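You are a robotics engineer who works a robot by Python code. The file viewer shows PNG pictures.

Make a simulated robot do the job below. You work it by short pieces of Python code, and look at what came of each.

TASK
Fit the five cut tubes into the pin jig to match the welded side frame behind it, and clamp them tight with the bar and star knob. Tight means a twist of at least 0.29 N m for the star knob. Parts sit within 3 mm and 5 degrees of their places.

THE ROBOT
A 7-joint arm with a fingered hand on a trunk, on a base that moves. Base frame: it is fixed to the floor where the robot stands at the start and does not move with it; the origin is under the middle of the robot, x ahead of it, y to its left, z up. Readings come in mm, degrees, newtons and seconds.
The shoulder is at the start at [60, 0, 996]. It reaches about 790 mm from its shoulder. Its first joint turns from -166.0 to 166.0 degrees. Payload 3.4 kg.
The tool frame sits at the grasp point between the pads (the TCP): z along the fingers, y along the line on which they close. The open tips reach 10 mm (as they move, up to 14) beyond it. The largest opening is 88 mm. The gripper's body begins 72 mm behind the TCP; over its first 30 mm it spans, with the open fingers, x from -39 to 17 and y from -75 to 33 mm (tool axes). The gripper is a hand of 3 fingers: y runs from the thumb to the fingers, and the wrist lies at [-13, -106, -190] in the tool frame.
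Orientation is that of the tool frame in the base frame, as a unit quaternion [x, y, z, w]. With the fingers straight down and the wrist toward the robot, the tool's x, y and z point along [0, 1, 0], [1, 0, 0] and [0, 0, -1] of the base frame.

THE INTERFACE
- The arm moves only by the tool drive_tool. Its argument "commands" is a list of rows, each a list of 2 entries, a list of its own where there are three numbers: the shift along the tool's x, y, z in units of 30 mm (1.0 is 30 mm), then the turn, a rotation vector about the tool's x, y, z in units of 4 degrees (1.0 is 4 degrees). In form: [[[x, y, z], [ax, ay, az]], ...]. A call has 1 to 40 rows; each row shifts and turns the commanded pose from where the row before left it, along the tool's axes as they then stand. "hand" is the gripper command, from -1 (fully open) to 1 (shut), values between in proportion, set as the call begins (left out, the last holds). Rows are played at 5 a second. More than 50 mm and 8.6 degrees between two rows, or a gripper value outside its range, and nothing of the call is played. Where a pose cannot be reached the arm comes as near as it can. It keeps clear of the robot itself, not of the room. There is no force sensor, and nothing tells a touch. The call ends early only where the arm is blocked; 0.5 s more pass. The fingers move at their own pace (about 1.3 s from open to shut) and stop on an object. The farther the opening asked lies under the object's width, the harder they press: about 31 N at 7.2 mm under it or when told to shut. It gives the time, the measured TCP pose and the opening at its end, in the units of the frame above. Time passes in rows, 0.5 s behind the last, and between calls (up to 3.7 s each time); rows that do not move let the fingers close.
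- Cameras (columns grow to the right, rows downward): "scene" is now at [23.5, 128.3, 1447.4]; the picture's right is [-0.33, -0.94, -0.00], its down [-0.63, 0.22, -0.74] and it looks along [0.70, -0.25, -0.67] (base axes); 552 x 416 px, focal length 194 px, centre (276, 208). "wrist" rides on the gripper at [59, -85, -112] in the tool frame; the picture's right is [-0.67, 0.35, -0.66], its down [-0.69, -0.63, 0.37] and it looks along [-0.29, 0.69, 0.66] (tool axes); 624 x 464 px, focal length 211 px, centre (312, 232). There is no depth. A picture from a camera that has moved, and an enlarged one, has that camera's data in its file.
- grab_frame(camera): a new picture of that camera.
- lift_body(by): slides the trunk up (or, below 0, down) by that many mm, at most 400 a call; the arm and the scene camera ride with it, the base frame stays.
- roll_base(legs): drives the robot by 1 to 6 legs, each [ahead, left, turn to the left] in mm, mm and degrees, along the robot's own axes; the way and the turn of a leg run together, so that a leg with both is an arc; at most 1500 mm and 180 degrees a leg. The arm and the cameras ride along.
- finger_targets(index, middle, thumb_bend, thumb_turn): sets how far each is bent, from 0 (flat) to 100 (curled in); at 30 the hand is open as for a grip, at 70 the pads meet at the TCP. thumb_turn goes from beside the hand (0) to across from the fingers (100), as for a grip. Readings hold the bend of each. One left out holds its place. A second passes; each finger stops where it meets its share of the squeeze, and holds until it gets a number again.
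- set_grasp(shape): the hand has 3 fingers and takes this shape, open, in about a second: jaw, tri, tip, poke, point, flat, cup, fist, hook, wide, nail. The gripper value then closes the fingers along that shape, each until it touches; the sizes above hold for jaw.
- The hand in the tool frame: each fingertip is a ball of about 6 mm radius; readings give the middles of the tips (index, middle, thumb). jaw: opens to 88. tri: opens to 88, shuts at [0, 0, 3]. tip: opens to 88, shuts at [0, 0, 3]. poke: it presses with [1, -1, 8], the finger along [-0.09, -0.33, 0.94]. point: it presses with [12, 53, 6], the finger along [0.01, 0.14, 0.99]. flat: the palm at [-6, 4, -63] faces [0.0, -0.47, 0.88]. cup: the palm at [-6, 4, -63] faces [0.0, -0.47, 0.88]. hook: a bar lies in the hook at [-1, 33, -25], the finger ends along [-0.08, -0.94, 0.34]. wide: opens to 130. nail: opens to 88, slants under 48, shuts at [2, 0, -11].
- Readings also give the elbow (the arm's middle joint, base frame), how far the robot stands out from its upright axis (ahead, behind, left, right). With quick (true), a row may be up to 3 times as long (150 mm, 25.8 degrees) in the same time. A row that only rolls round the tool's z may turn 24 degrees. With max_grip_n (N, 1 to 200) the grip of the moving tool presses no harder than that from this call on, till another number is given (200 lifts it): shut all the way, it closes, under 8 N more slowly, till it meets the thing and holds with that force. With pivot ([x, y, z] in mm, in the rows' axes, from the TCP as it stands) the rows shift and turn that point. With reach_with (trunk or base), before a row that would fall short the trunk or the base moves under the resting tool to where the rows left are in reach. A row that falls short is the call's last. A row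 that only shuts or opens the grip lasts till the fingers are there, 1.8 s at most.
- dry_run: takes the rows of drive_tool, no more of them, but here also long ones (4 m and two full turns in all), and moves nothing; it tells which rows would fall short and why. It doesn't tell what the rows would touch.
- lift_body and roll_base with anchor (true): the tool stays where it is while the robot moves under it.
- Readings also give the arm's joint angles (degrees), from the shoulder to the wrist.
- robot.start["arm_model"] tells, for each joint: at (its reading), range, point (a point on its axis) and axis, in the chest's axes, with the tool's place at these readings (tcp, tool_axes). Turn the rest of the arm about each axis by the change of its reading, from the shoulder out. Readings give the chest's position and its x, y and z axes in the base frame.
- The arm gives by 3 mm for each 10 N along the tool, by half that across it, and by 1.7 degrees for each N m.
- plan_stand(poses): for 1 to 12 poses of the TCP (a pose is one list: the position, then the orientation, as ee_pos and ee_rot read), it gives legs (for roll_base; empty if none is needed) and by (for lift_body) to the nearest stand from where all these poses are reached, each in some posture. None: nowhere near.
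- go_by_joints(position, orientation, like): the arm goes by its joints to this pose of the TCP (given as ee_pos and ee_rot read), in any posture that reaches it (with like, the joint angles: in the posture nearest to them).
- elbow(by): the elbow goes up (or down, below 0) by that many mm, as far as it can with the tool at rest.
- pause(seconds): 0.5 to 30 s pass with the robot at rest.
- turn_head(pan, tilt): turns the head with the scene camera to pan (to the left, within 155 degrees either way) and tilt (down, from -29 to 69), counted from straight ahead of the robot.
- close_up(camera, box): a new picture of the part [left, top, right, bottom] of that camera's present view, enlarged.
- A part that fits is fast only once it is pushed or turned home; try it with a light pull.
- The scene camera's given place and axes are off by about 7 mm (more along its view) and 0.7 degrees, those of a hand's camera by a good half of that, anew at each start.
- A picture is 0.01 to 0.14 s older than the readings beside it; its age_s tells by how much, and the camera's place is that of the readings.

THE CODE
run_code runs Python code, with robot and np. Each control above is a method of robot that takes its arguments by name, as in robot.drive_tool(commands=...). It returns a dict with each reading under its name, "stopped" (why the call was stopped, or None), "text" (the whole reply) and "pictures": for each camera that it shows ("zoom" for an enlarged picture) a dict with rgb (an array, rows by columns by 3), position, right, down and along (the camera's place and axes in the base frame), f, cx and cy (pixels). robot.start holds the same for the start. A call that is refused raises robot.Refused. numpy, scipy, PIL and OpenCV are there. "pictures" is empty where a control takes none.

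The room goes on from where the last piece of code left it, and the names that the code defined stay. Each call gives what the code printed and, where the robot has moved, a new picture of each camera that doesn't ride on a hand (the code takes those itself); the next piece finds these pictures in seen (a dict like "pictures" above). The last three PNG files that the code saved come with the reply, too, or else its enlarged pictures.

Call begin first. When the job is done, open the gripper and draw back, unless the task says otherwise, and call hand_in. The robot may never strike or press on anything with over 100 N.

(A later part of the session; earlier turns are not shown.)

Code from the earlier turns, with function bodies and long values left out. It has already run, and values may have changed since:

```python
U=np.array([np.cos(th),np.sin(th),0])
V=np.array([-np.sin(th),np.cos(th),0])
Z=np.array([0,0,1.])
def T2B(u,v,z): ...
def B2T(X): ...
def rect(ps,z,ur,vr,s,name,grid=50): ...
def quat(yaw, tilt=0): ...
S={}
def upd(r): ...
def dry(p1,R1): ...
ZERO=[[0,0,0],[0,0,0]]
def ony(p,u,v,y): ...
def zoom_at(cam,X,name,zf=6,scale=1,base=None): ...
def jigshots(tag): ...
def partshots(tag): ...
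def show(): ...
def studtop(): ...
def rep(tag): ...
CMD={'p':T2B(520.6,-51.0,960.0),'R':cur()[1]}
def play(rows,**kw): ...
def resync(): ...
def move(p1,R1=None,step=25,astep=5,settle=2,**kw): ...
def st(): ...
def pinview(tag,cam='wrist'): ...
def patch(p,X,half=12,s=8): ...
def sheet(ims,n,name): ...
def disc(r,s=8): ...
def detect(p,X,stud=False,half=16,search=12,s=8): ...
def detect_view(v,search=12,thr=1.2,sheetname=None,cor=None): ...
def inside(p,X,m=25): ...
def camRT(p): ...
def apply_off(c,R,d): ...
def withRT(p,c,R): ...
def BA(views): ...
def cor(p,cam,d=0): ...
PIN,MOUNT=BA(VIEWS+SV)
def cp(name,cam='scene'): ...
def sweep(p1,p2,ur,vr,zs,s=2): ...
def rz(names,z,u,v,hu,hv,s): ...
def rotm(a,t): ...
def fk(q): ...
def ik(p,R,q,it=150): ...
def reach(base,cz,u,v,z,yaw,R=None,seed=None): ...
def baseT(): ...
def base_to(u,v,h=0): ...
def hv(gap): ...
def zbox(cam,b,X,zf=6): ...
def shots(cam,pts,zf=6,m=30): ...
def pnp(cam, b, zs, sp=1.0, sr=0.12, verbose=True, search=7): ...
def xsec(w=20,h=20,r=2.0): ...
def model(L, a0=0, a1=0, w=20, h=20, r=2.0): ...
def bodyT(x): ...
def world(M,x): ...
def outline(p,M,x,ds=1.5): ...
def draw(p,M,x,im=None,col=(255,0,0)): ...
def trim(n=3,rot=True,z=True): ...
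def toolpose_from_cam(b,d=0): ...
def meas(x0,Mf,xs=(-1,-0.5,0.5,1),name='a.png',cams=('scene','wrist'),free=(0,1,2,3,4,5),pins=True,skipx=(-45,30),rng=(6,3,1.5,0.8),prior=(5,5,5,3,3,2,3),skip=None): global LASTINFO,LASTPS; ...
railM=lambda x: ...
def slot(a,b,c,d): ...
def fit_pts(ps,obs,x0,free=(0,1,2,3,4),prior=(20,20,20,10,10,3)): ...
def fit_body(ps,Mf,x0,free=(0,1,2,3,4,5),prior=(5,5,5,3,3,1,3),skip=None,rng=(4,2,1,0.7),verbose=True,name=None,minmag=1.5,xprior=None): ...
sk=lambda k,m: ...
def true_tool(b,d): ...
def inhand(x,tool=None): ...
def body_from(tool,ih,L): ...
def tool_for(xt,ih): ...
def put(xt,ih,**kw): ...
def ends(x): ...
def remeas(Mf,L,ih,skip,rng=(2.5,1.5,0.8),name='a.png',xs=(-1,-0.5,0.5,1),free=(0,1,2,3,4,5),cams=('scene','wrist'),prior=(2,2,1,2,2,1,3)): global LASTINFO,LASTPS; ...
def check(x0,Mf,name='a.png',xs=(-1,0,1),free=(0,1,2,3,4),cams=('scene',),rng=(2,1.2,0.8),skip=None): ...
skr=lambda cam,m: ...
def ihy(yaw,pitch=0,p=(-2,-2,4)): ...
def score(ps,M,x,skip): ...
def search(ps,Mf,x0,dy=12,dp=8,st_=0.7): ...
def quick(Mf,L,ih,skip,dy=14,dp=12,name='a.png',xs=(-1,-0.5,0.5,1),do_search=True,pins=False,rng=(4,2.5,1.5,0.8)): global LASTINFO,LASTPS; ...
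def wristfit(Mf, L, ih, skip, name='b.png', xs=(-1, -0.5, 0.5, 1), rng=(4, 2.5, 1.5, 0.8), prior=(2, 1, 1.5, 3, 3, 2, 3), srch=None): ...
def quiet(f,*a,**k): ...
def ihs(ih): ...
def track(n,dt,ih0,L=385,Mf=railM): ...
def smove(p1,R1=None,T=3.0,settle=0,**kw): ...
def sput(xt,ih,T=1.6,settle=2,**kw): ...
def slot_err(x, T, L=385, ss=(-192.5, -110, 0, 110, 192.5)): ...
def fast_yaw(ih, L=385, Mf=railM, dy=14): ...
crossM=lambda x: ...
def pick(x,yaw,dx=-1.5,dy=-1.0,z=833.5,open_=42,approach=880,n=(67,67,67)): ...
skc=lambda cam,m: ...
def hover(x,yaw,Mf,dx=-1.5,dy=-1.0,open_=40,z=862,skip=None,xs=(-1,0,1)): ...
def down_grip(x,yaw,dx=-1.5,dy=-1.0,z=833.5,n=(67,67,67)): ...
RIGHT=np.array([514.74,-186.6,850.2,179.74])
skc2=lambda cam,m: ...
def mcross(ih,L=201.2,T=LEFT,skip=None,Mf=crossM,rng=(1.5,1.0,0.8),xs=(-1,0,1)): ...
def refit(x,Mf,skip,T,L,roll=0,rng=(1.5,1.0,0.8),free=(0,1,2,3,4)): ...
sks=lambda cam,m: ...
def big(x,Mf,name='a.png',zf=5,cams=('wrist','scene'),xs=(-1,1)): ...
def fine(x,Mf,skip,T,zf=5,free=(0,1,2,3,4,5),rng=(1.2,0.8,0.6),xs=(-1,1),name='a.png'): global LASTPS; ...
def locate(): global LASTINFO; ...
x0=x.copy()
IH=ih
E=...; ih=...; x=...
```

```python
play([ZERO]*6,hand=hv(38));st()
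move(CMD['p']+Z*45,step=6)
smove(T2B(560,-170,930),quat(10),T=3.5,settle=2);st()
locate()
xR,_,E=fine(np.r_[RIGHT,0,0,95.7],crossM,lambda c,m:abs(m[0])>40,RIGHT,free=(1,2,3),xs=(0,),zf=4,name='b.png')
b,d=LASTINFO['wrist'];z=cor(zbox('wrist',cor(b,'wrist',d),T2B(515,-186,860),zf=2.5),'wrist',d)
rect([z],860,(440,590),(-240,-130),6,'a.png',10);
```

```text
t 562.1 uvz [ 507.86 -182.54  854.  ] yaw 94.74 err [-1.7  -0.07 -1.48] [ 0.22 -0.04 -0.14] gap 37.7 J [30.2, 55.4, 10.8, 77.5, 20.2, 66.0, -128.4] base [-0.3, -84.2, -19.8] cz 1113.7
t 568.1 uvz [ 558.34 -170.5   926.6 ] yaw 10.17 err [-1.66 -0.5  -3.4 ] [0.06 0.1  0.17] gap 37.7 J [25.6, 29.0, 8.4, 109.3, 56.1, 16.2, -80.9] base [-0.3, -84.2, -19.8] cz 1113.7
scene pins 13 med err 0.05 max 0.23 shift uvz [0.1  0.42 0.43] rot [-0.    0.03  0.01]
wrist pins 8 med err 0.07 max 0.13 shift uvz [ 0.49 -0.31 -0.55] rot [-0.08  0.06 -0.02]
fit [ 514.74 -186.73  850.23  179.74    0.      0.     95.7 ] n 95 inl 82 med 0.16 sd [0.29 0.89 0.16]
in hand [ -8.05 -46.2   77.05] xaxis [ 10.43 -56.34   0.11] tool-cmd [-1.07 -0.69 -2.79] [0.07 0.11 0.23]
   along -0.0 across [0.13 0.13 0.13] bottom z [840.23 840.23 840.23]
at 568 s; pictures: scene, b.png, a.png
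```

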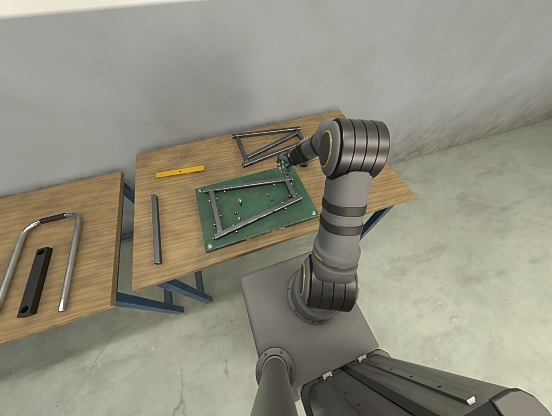

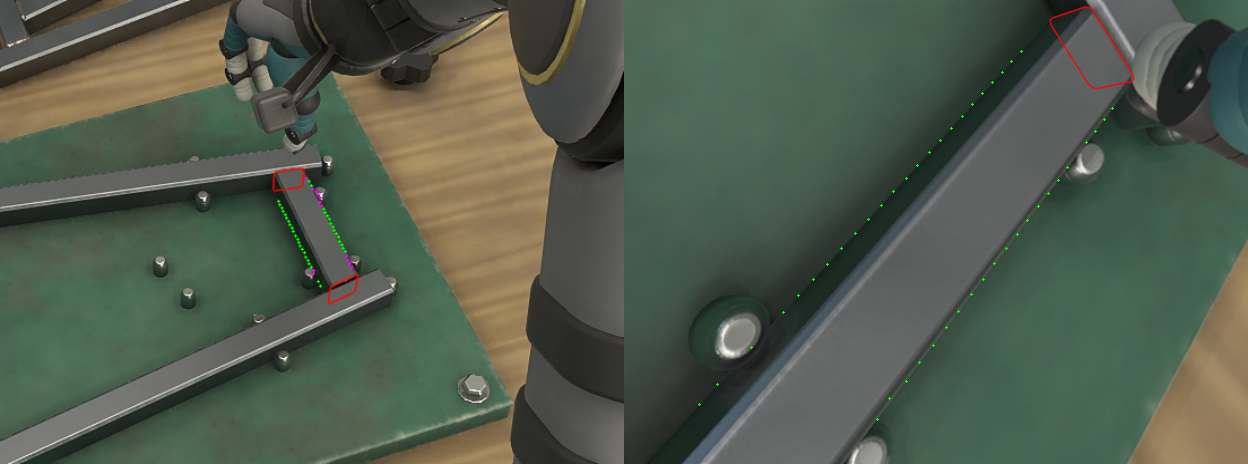

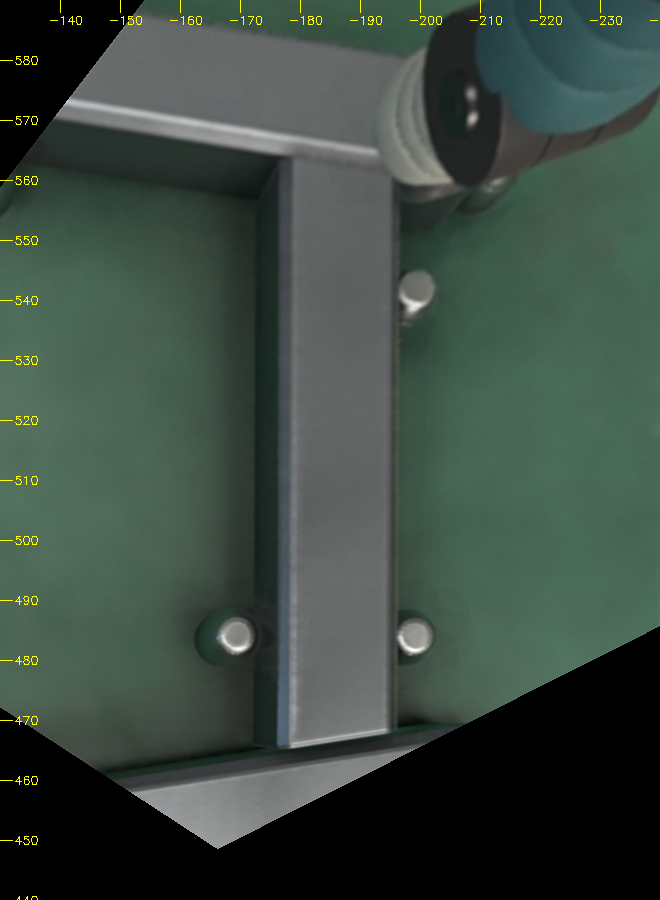

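```python
diagM=lambda x:model(x[6],16.3,16.3)
smove(T2B(500,0,980),quat(40),T=2.5)
base_to(10,60);resync()
upd(robot.turn_head(pan=15,tilt=55))
DIAG=meas(np.r_[538.3,384.6,830.2,0.5,0,0,321.9],diagM,xs=(-1,1),cams=('scene',),free=(0,1,3,6),rng=(4,3,1.5,0.8),skip=lambda k,m:False,name='b.png')
print(dry(T2B(538,385,833),quat(90.5))['text'])
smove(T2B(530,350,930),quat(90.5),T=3);st()
x=hover(DIAG,90+DIAG[3],diagM,dx=-1.5,open_=40,xs=(-1,0,1))
```

```text
base [ 9.5 62.1  0.1] ee-cmd [-2.46 -4.68 -2.1 ] dyaw -0.38
scene pins 17 med err 0.12 max 0.21 shift uvz [-0.15 -0.   -0.03] rot [-0.03 -0.03 -0.  ]
fit [538.9  385.49 830.2    0.67   0.     0.   322.33] n 297 inl 283 med 0.01 sd [0.13 0.03 0.02 0.26]
every row is in reach
fingertips at the last pose, as now bent (base frame): [[640.0, 208.0, 831.0], [652.0, 203.0, 831.0], [628.0, 158.0, 831.0]]
t 578.2 uvz [530.86 349.87 928.7 ] yaw 90.63 err [ 0.86 -0.13 -1.3 ] [-0.13  0.09  0.13] gap 37.7 J [-8.4, 53.1, 21.2, 69.8, 24.1, 48.7, -85.5] base [29.7, 55.4, -19.4] cz 1113.3
t 582.2 uvz [537.68 386.34 861.1 ] yaw 90.50 err [ 0.29 -0.13 -0.9 ] [-0.13  0.09 -0.17] gap 39.4 J [-14.2, 67.0, 20.4, 57.7, 22.5, 45.6, -84.7] base [29.7, 55.4, -19.4] cz 1113.2
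fit [538.88 385.19 830.2    0.25   0.     0.   322.33] n 610 inl 344 med 0.32 sd [0.09 0.03 0.02]
at 582 s; pictures: scene, b.png, a.png
```

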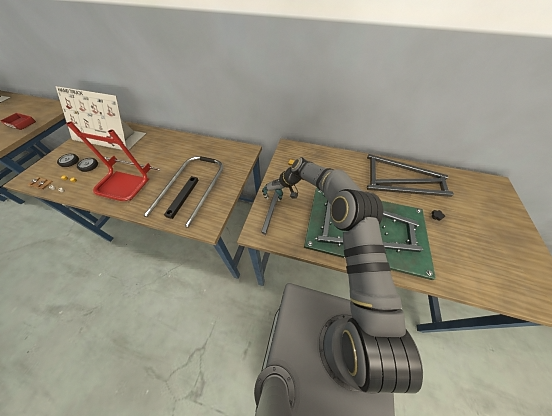

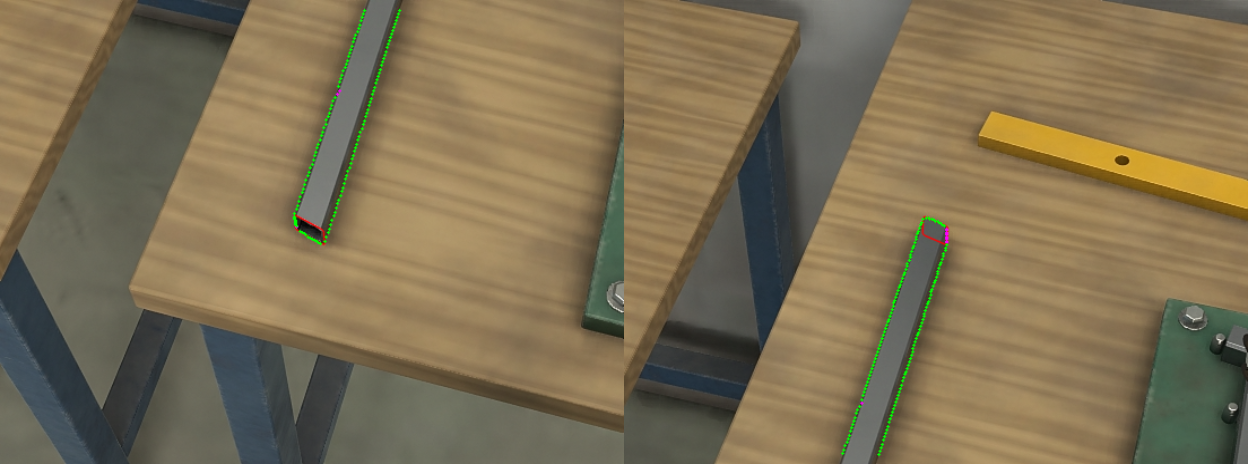

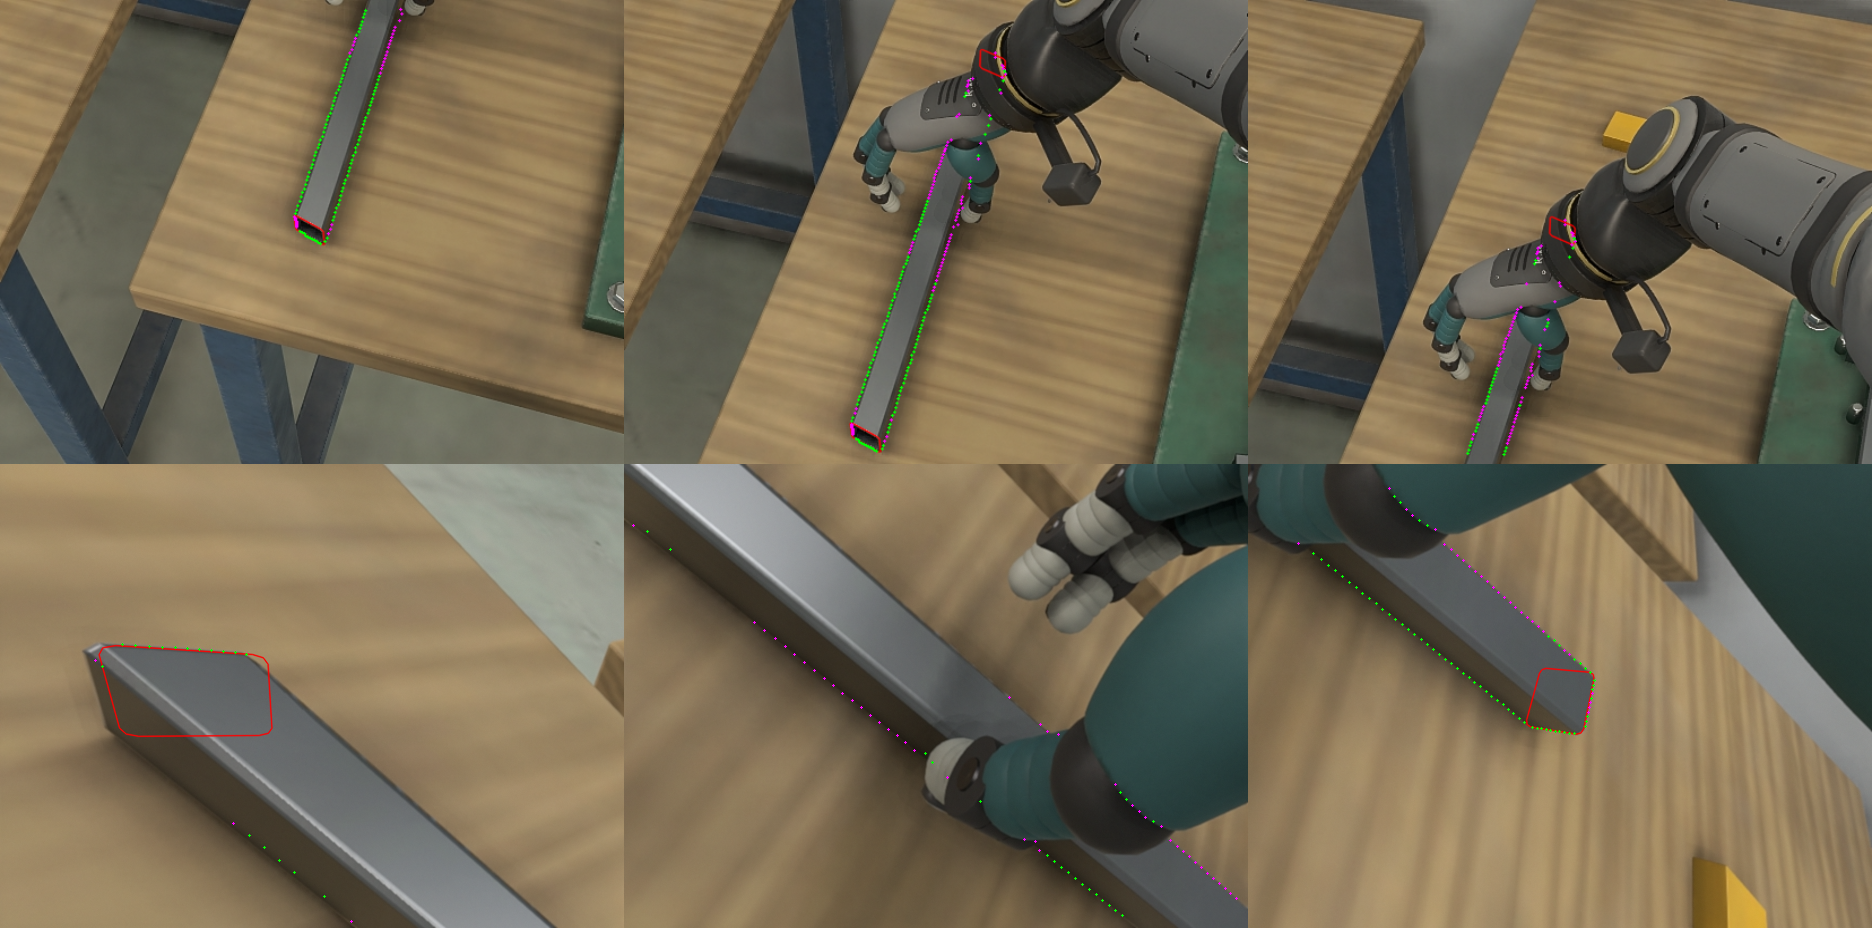

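```python
DG=np.array([491.52,-21.55,850.2,-73.70])
DIAG=np.r_[538.6,385.2,830.2,0.55,0,0,322.1]
if down_grip(DIAG,90.55,dx=-1.5,dy=-0.5):
    smove(CMD['p']+Z*90,T=2,settle=0)
    smove(T2B(491.5,-20,925),quat(19),T=6);st()
    upd(robot.turn_head(pan=-12,tilt=58))
    smove(T2B(491.5,-20,897),T=1.6,settle=3);st();print(S['fingertips'])
    skd=lambda cam,m:(-40<m[0]<150) if cam=='scene' else (-25<m[0]<70)
    x=quick(diagM,322.1,ihy(0,0,(-1.5,-1,5)),skd,dy=6.4,dp=4,pins=True,xs=(-1,-0.4,1));ih=inhand(x);print(ihs(ih));E=slot_err(x,DG,ss=(-161,0,161))
```

```text
t 584.5 uvz [536.88 385.   845.5 ] yaw 90.50 err [-0.22 -0.69  1.  ] [0.   0.   0.06] gap 39.4 J [-14.0, 69.0, 20.7, 57.3, 22.5, 44.4, -85.9] base [29.7, 55.4, -19.4] cz 1113.2
t 585.5 uvz [538.32 384.23 839.6 ] yaw 90.50 err [ 1.22 -1.45  1.1 ] [0.   0.   0.06] gap 39.4 J [-13.9, 70.0, 20.7, 56.6, 22.4, 44.3, -86.3] base [29.7, 55.4, -19.4] cz 1113.2
t 587.3 uvz [537.49 384.47 835.1 ] yaw 90.50 err [ 0.4  -1.21  1.6 ] [0.   0.   0.06] gap 39.4 J [-13.9, 70.5, 20.8, 56.5, 22.4, 43.9, -86.6] base [29.7, 55.4, -19.4] cz 1113.2
12.1 [[5.7, 10.7, 3.4], [-10.4, 11.6, 4.4], [1.2, -16.1, 3.9]] [64.0, 64.0, 69.0, 100.0]
t 598.8 uvz [492.94 -21.17 925.2 ] yaw 19.18 err [ 1.44 -1.17  0.2 ] [ 0.11 -0.31  0.18] gap 12.5 J [41.6, 24.9, 22.3, 119.2, 60.0, 17.7, -97.9] base [29.7, 55.4, -19.4] cz 1112.1
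t 602.4 uvz [493.1  -21.01 897.1 ] yaw 19.18 err [ 1.6  -1.01  0.1 ] [ 0.11 -0.31  0.18] gap 12.5 J [46.3, 31.0, 27.3, 118.9, 65.4, 13.1, -107.2] base [29.7, 55.4, -19.4] cz 1112.1
[[5.7, 10.7, 3.4], [-10.4, 11.6, 4.4], [1.2, -16.1, 3.9]]
scene pins 6 med err 0.08 max 0.22 shift uvz [-0.06  0.45  0.3 ] rot [-0.01  0.02 -0.01]
wrist pins 6 med err 0.04 max 0.07 shift uvz [-0.46  0.01 -0.11] rot [-0.   -0.06  0.06]
[[675.64  -0.     2.4 ]
 [660.41  -0.8    1.6 ]
 [647.79  -1.6   -0.  ]]
fit [491.78 -23.58 891.13 -71.47   2.73   6.63 322.1 ] n 364 inl 306 med 0.18 sd [0.09 0.15 0.11 0.04 0.05 0.41]
ends [array([441.61, 129.77, 888.87]), array([ 543.84, -175.29,  873.55])]
in hand [-2.16 -2.81  5.01] xaxis [-57.23  -0.64   2.67] tool-cmd [ 2.2  -0.63 -0.84] [ 0.17 -0.32  0.15]
[-2.16 -2.81  5.01] yaw -0.64 pitch 2.67
   along 2.0 across [-5.43  0.82  7.07] bottom z [888.87 881.21 873.55]
at 602 s; pictures: scene, a.png
```

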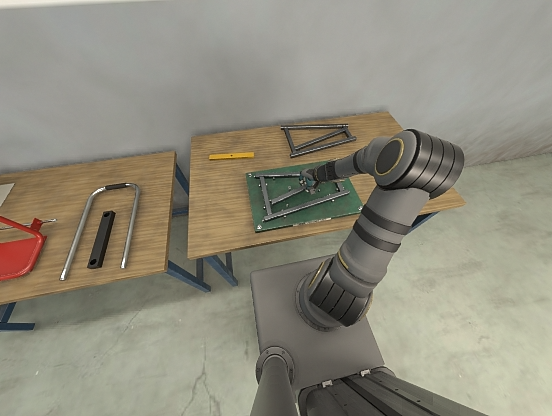

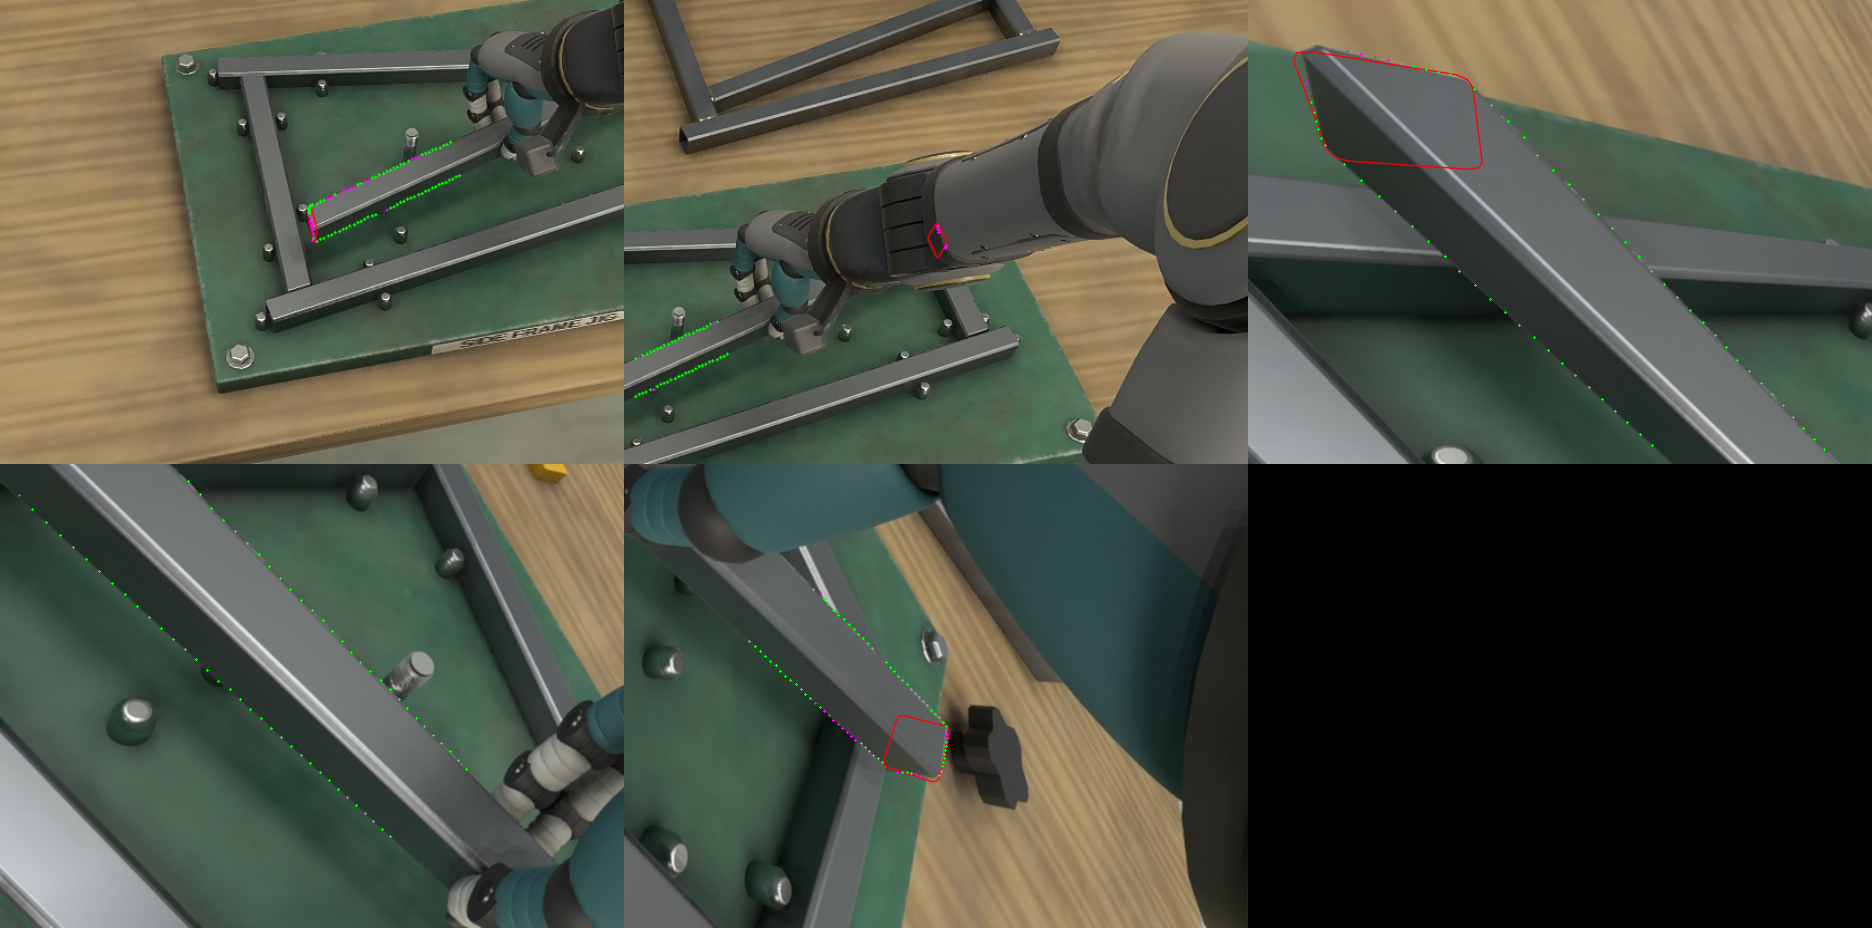

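```python
x0=x.copy();x0[5]=-1
x1=fit_body(LASTPS,diagM,x0,free=(0,1,2,3,4),skip=lambda k,m:skd('scene' if k<2 else 'wrist',m),rng=(2,1.2,0.8))
x,ih,E=fine(x1,diagM,skd,DG,zf=4,xs=(-1,-0.4,1));print(ihs(ih))
```

```text
fit [492.19 -23.44 891.06 -71.55   2.73  -1.   322.1 ] n 373 inl 220 med 0.29 sd [0.08 0.16 0.1  0.03 0.05]
fit [491.76 -23.02 890.88 -71.47   2.7    6.9  322.1 ] n 385 inl 330 med 0.17 sd [0.09 0.11 0.11 0.03 0.05 0.4 ]
in hand [-1.62 -2.65  5.26] xaxis [-57.23  -0.64   2.64] tool-cmd [ 2.2  -0.63 -0.84] [ 0.17 -0.32  0.15]
   along 1.5 across [-5.27  1.    7.26] bottom z [888.55 880.97 873.38]
[-1.62 -2.65  5.26] yaw -0.64 pitch 2.64
at 602 s; pictures: a.png
```

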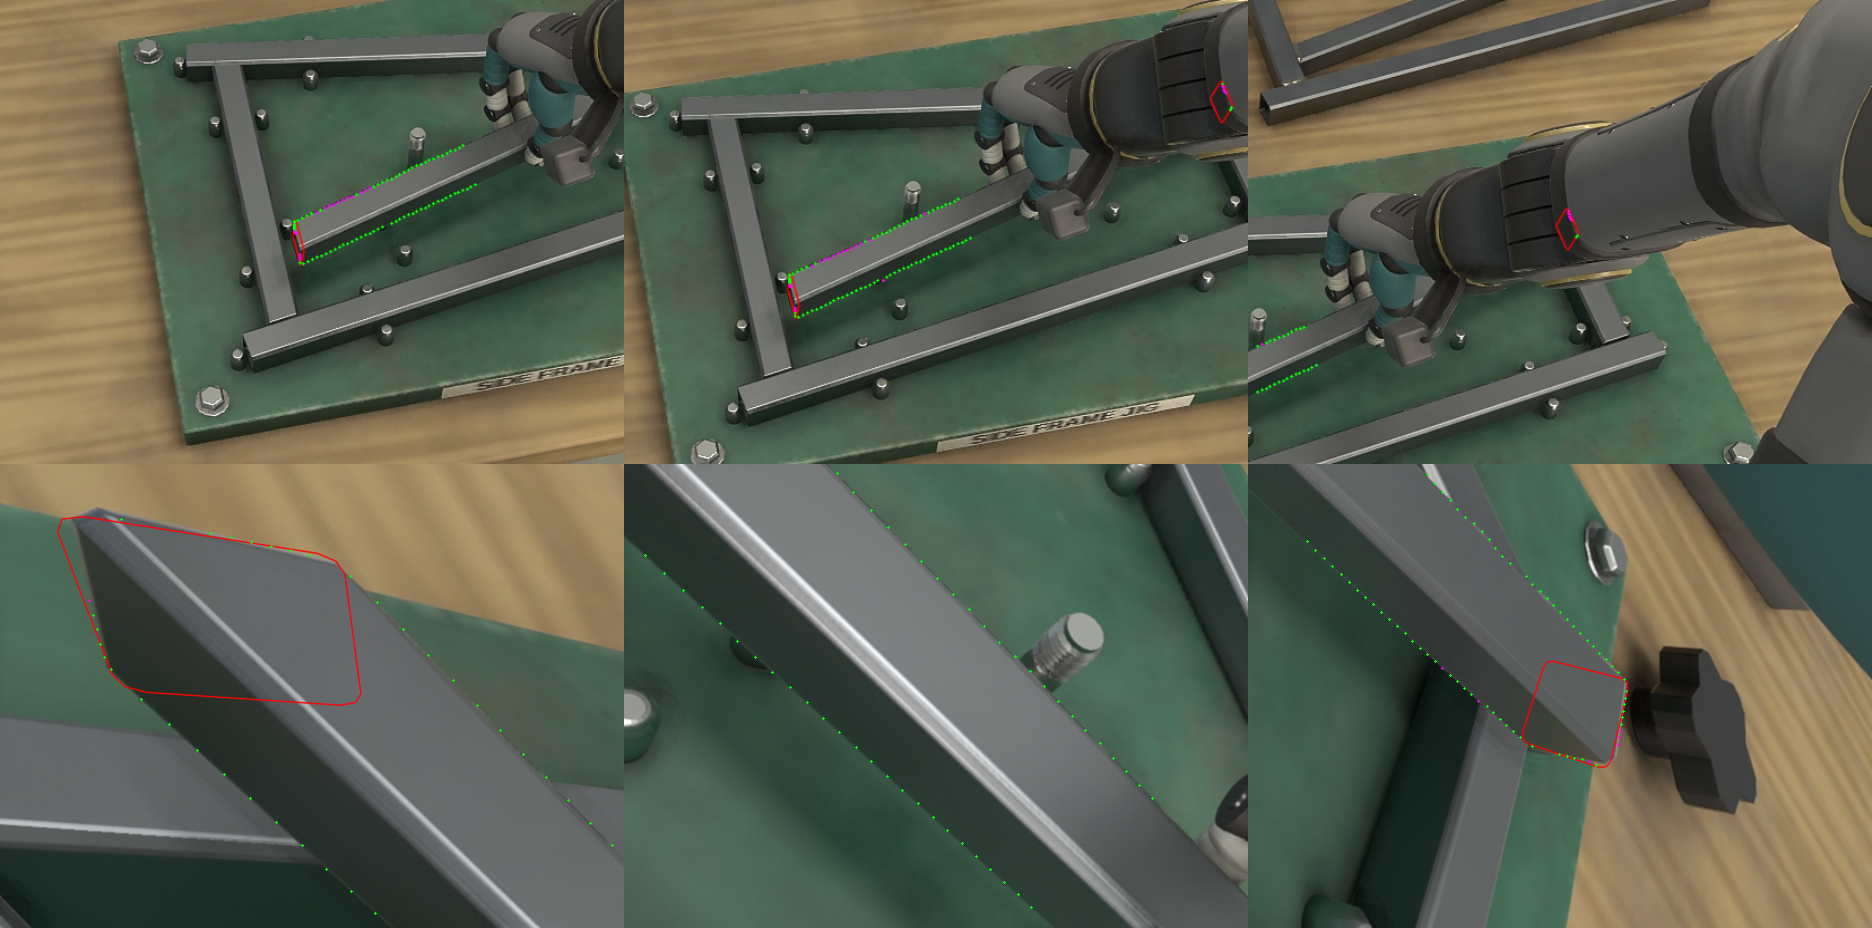

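```python
def xsec(w=20,h=20,r=2.0):
    P=[]
    for k,(sy,sz) in enumerate([(1,1),(-1,1),(-1,-1),(1,-1)]):
        for a in np.radians(k*90+np.array([0,90])): P.append([sy*(w/2-r)+r*np.cos(a),sz*(h/2-r)+r*np.sin(a)])
    return np.array(P)
kinds=['scene']*3+['wrist']*3
x0=np.r_[x,1.8];x0[5]=0
x1=fit_body(LASTPS,lambda x:model(x[6],16.3,16.3,r=x[7]),x0,free=(0,1,2,3,4,5,6,7),prior=(3,3,2,3,3,3,1,1),skip=lambda k,m:skd(kinds[k],m) or k==2,rng=(2,1.2,0.8,0.6),name='a.png')
```

```text
fit [491.23 -22.44 891.64 -71.62   2.51   1.66 320.06   2.34] n 367 inl 289 med 0.17 sd [0.15 0.19 0.15 0.04 0.05 0.82 0.43 0.08]
at 602 s; pictures: a.png
```

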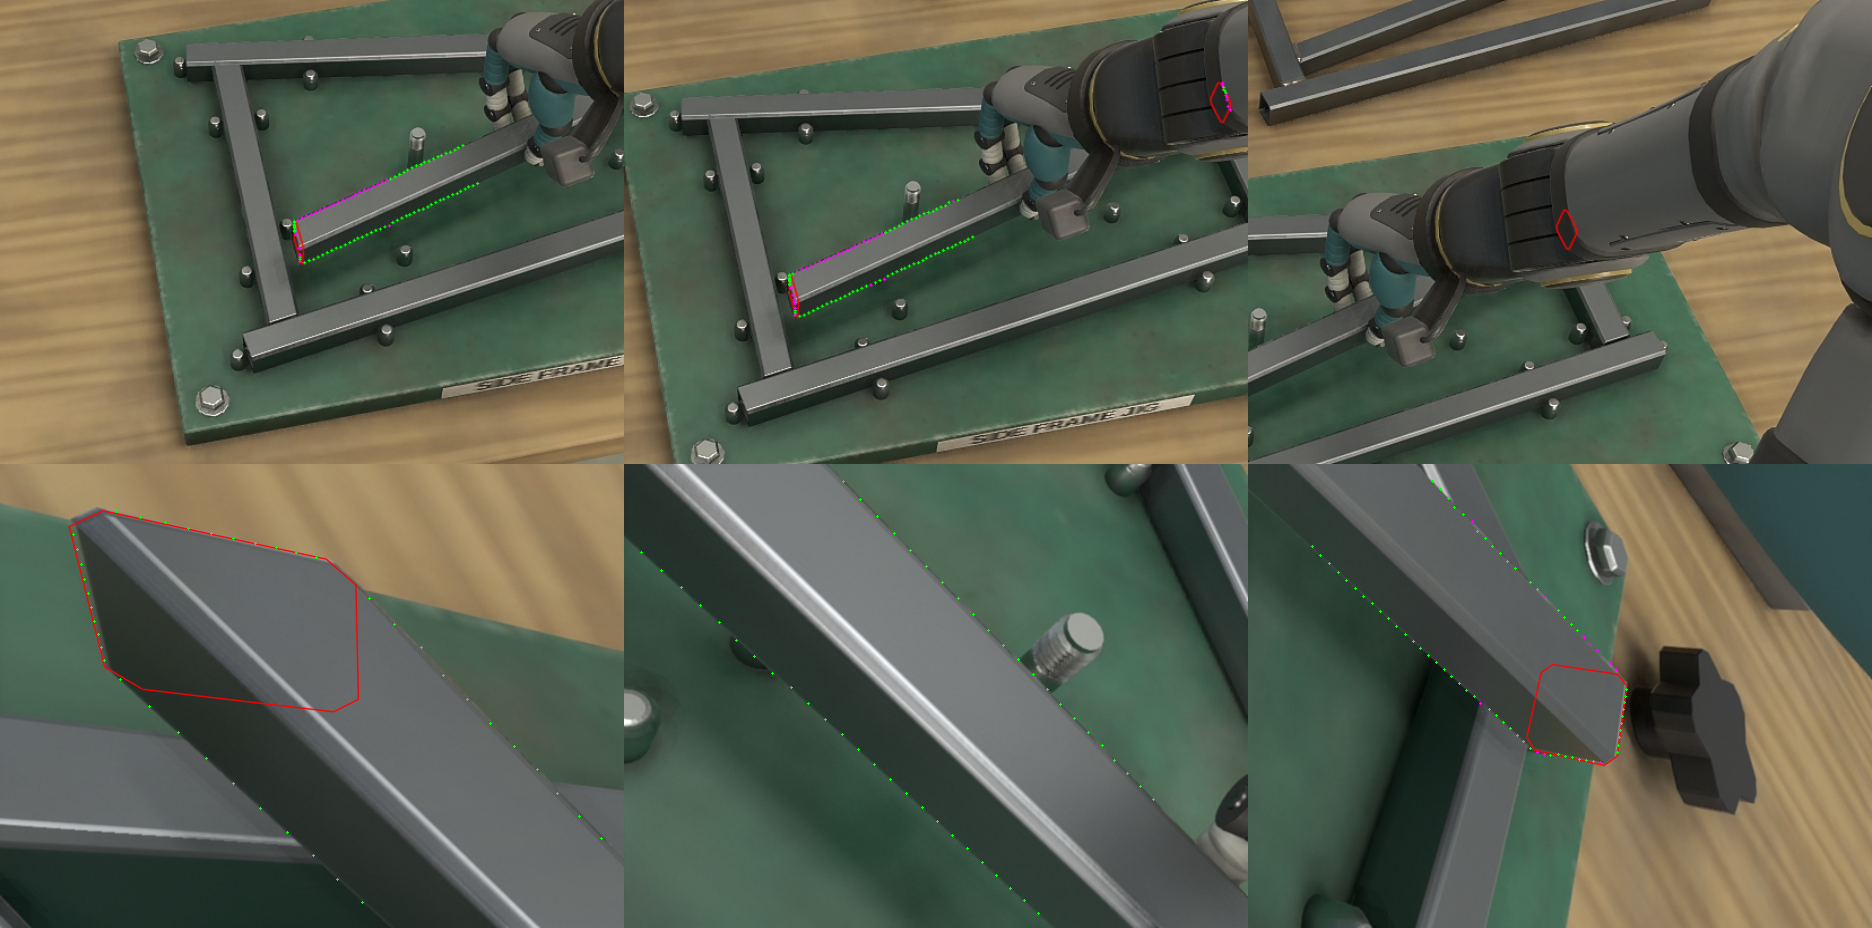

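```python
skd=lambda cam,m:(-40<m[0]) if cam=='scene' else (-25<m[0]<70)
x0=x1[:7].copy();x0[6]=321.8
x,ih,E=fine(x0,diagM,skd,DG,zf=4,xs=(-1,-0.4,1));print(ihs(ih));IH=ih;BIAS=np.array([1.8,-0.7,-0.6])
sput([DG[0],DG[1],875,DG[3]+2.5],IH,T=2.4,settle=2);st()
x,ih,E=fine(body_from(locate(),IH,321.8),diagM,skd,DG,zf=4,xs=(-1,-0.4,1),rng=(2,1.2,0.8));print(ihs(ih))
def endgaps(x):
    W=np.array([B2T(w) for w in world(diagM(x),x)]);n=len(W)//2
    print('   gap left %.1f  right %.1f'%(133.75-W[:n,1].max(),W[n:,1].min()+176.8))
endgaps(x)
```

```text
fit [491.66 -23.02 891.23 -71.51   2.63   5.21 321.8 ] n 371 inl 303 med 0.17 sd [0.08 0.11 0.1  0.03 0.04 0.62]
in hand [-1.59 -2.75  4.9 ] xaxis [-57.23  -0.68   2.57] tool-cmd [ 2.2  -0.63 -0.84] [ 0.17 -0.32  0.15]
   along 1.4 across [-5.54  0.61  6.76] bottom z [888.68 881.28 873.89]
[-1.59 -2.75  4.9 ] yaw -0.68 pitch 2.57
t 605.3 uvz [493.41 -19.2  879.3 ] yaw 19.64 err [ 1.32 -1.09 -0.88] [ 0.09 -0.24  0.16] gap 12.5 J [34.6, 31.8, 17.8, 116.7, 57.3, 11.7, -96.7] base [29.7, 55.4, -19.4] cz 1112.1
scene pins 7 med err 0.07 max 0.12 shift uvz [0.08 0.52 0.48] rot [-0.01  0.03 -0.01]
wrist pins 8 med err 0.08 max 0.27 shift uvz [-1.06 -0.34  0.15] rot [ 0.   -0.05  0.04]
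fit [491.66 -21.82 874.44 -71.22  -0.16  -3.86 321.8 ] n 389 inl 330 med 0.18 sd [0.06 0.1  0.09 0.03 0.04 0.75]
in hand [-1.51 -2.59  5.14] xaxis [-57.24  -0.74   2.39] tool-cmd [ 1.82 -1.09 -0.9 ] [ 0.1  -0.21  0.04]
   along 0.3 across [-7.58 -0.61  6.37] bottom z [864.03 864.46 864.9 ]
[-1.51 -2.59  5.14] yaw -0.74 pitch 2.40
   gap left 2.6  right 2.0
at 605 s; pictures: scene, a.png
```

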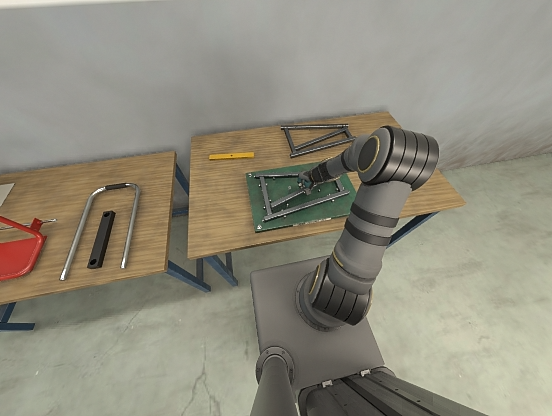

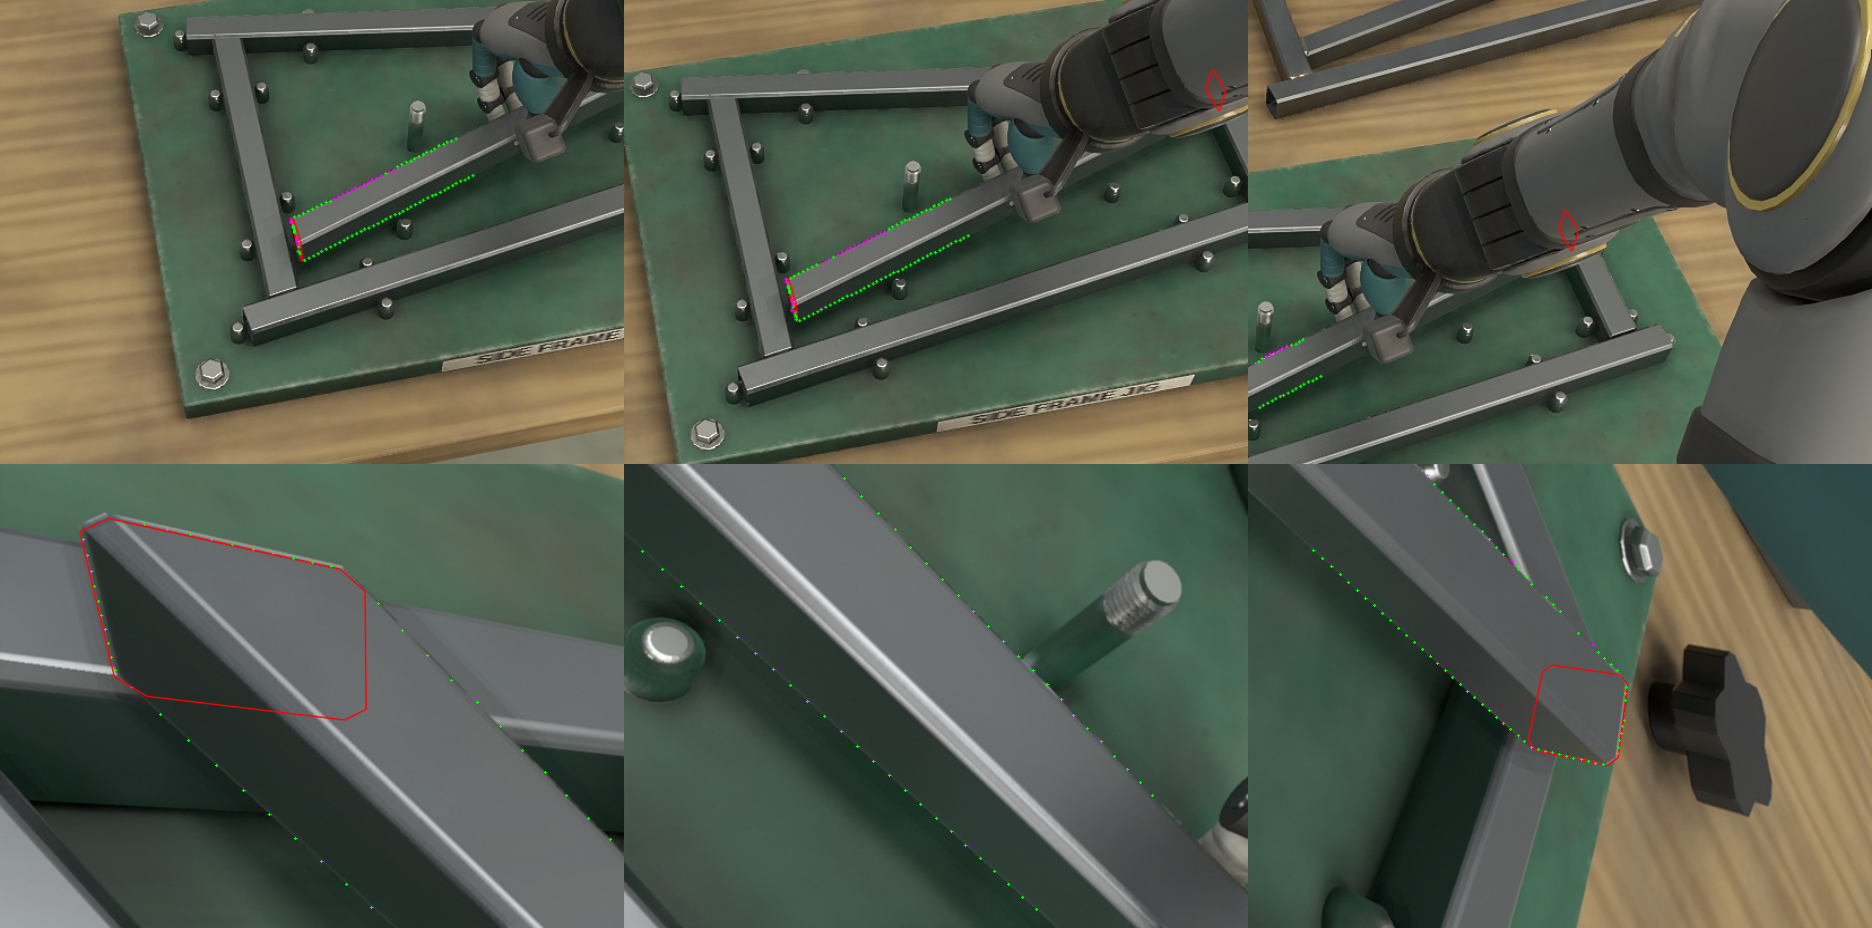

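```python
IH=ih;BIAS=np.array([1.9,-0.9,-0.8])
sput([DG[0],DG[1],873,DG[3]+2.5],IH,T=1.6,settle=1)
put([DG[0],DG[1],866.6,DG[3]+2.5],IH,step=1.3,settle=2);st()
x,ih,E=fine(body_from(locate(),IH,321.8),diagM,skd,DG,zf=4,xs=(-1,-0.4,1),rng=(2,1.2,0.8));print(ihs(ih));endgaps(x)
```

```text
t 608.7 uvz [491.94 -18.66 871.3 ] yaw 19.49 err [ 0.4  -0.52 -1.14] [ 0.21  0.01 -0.06] gap 12.5 J [52.6, 38.0, 35.8, 118.8, 64.8, 4.0, -112.6] base [29.7, 55.4, -19.4] cz 1112.1
scene pins 7 med err 0.11 max 0.14 shift uvz [-0.04 -0.17  0.47] rot [0.04 0.02 0.  ]
wrist pins 7 med err 0.09 max 0.60 shift uvz [-0.8   1.    0.13] rot [-0.05 -0.05 -0.07]
fit [491.25 -21.54 865.57 -71.27   0.37   1.24 321.8 ] n 397 inl 312 med 0.17 sd [0.07 0.1  0.09 0.03 0.04 0.63]
in hand [-1.86 -2.73  5.1 ] xaxis [-57.23  -0.73   2.61] tool-cmd [ 1.65 -0.53 -1.88] [ 0.18 -0.02 -0.08]
   along -0.1 across [-6.87 -0.04  6.79] bottom z [856.62 855.57 854.52]
[-1.86 -2.73  5.1 ] yaw -0.73 pitch 2.61
   gap left 2.4  right 2.3
at 609 s; pictures: scene, a.png
```

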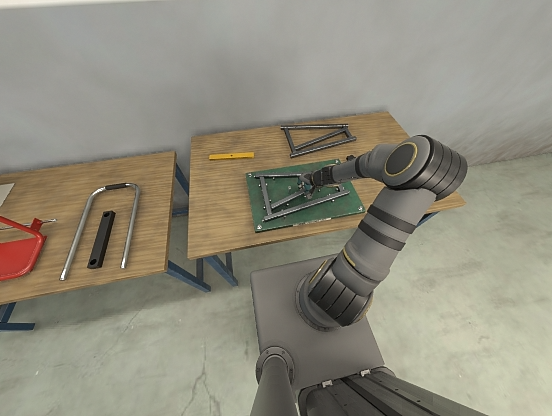

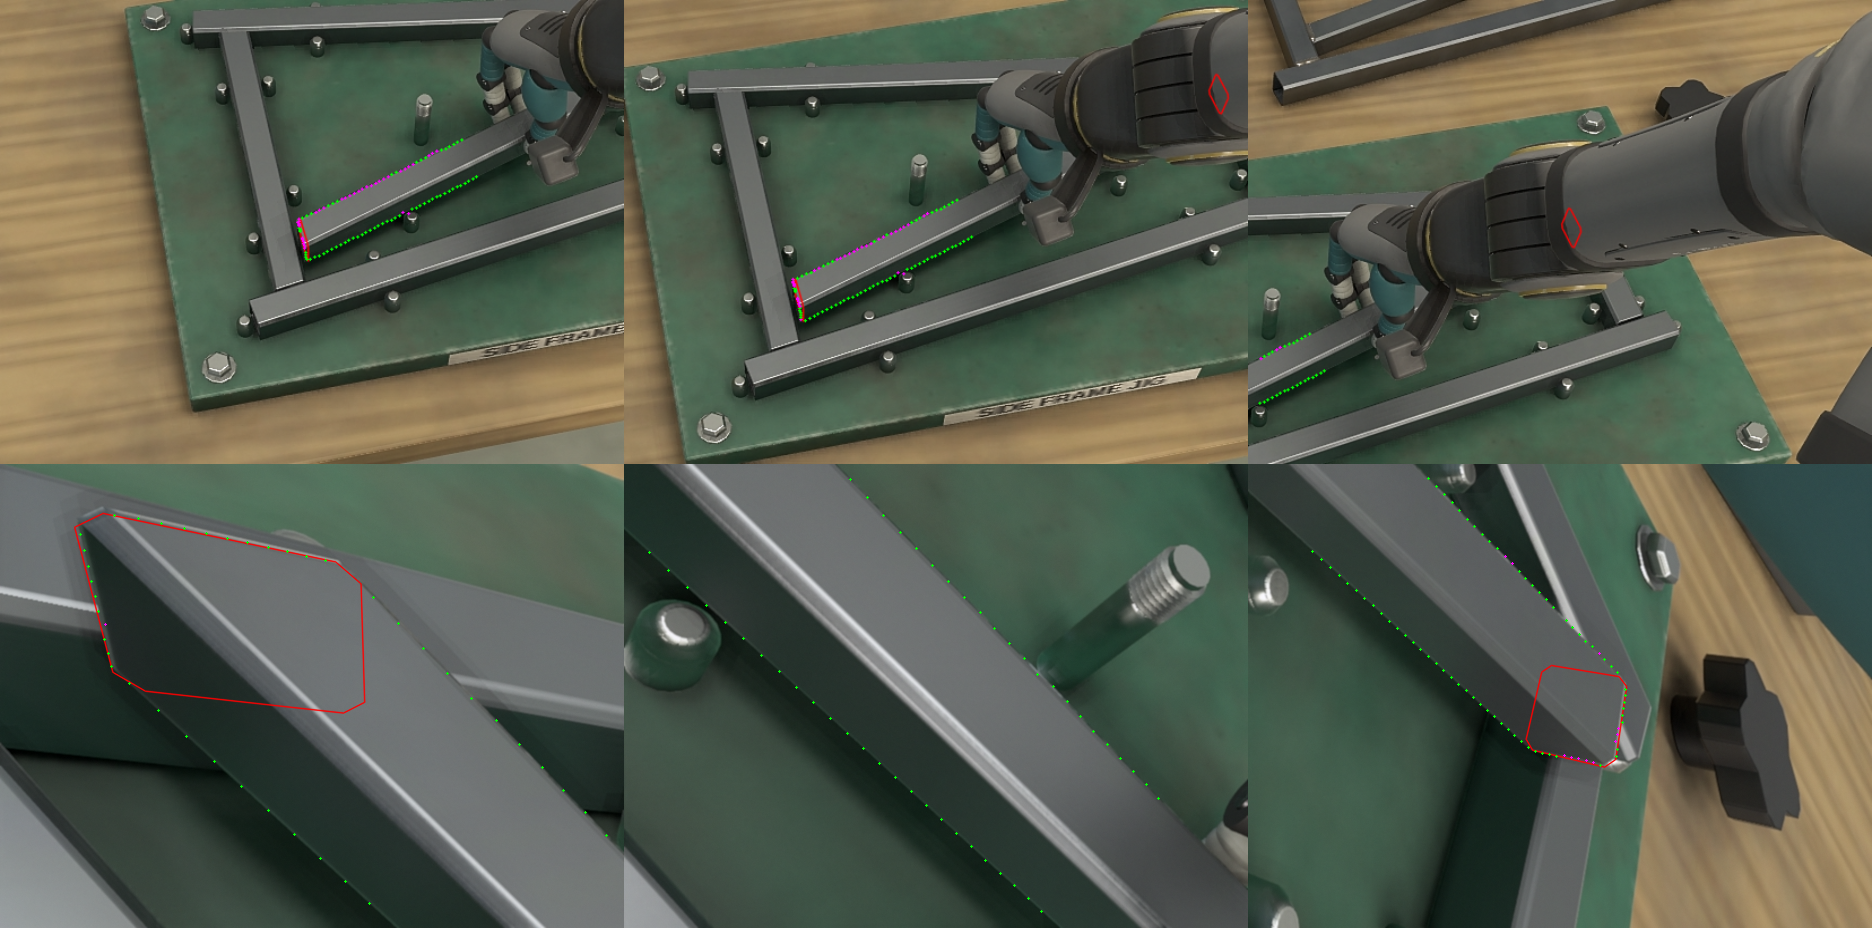

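```python
IH=ih;BIAS=np.array([1.7,-0.6,-1.5])
put([DG[0],DG[1],866.0,DG[3]],IH,step=1,astep=0.35,settle=3);st()
x,ih,E=fine(body_from(locate(),IH,321.8),diagM,skd,DG,zf=4,xs=(-1,-0.4,1),rng=(2,1.2,0.8));print(ihs(ih));endgaps(x)
if np.abs(E[:,1]).max()<2.0:
    move(CMD['p']-Z*8,step=1.2,settle=2);st()
    x,ih,E=fine(body_from(locate(),ih,321.8),diagM,skd,DG,zf=4,xs=(-1,-0.4,1),rng=(2,1.2,0.8));print(ihs(ih));endgaps(x)
```

```text
t 611.0 uvz [492.53 -17.6  872.5 ] yaw 17.10 err [0.55 0.5  0.09] [-0.24 -0.23  0.08] gap 12.6 J [50.4, 36.9, 34.6, 119.1, 66.1, 2.0, -110.5] base [29.7, 55.4, -19.4] cz 1112.1
scene pins 7 med err 0.12 max 0.14 shift uvz [ 0.12 -0.22  0.45] rot [0.04 0.03 0.01]
wrist pins 5 med err 0.11 max 0.25 shift uvz [-0.15 -0.03 -0.4 ] rot [-0.01 -0.05 -0.06]
fit [491.91 -21.   866.2  -73.46  -0.32   0.41 321.8 ] n 390 inl 345 med 0.18 sd [0.07 0.1  0.1  0.03 0.04 0.7 ]
in hand [-1.32 -2.63  5.24] xaxis [-57.24  -0.49   2.49] tool-cmd [ 2.14 -0.58 -1.13] [-0.14 -0.27 -0.01]
   along -0.4 across [-0.06  0.6   1.26] bottom z [855.32 856.2  857.09]
[-1.32 -2.63  5.24] yaw -0.49 pitch 2.49
   gap left 0.4  right 1.5
t 612.9 uvz [492.7 -18.7 865.1] yaw 17.11 err [ 0.73 -0.6   0.69] [-0.13 -0.28  0.08] gap 12.6 J [53.6, 40.0, 38.0, 119.0, 64.9, -0.6, -111.9] base [29.7, 55.4, -19.4] cz 1112.1
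scene pins 8 med err 0.14 max 0.34 shift uvz [-0.27 -0.14  0.27] rot [ 0.05  0.   -0.01]
wrist pins 7 med err 0.12 max 0.35 shift uvz [ 0.55  0.05 -0.69] rot [-0.04  0.02 -0.05]
fit [489.81 -21.83 860.1  -73.76   0.04   4.23 321.8 ] n 375 inl 328 med 0.08 sd [0.08 0.12 0.11 0.03 0.05 0.58]
in hand [-1.85 -4.02  3.38] xaxis [-57.22  -0.76   2.82] tool-cmd [ 1.18 -0.6  -1.15] [-0.11 -0.26 -0.02]
   along -0.2 across [-0.82 -0.98 -1.15] bottom z [850.24 850.13 850.01]
[-1.85 -4.02  3.38] yaw -0.77 pitch 2.82
   gap left 0.9  right 0.3
at 613 s; pictures: scene, a.png
```

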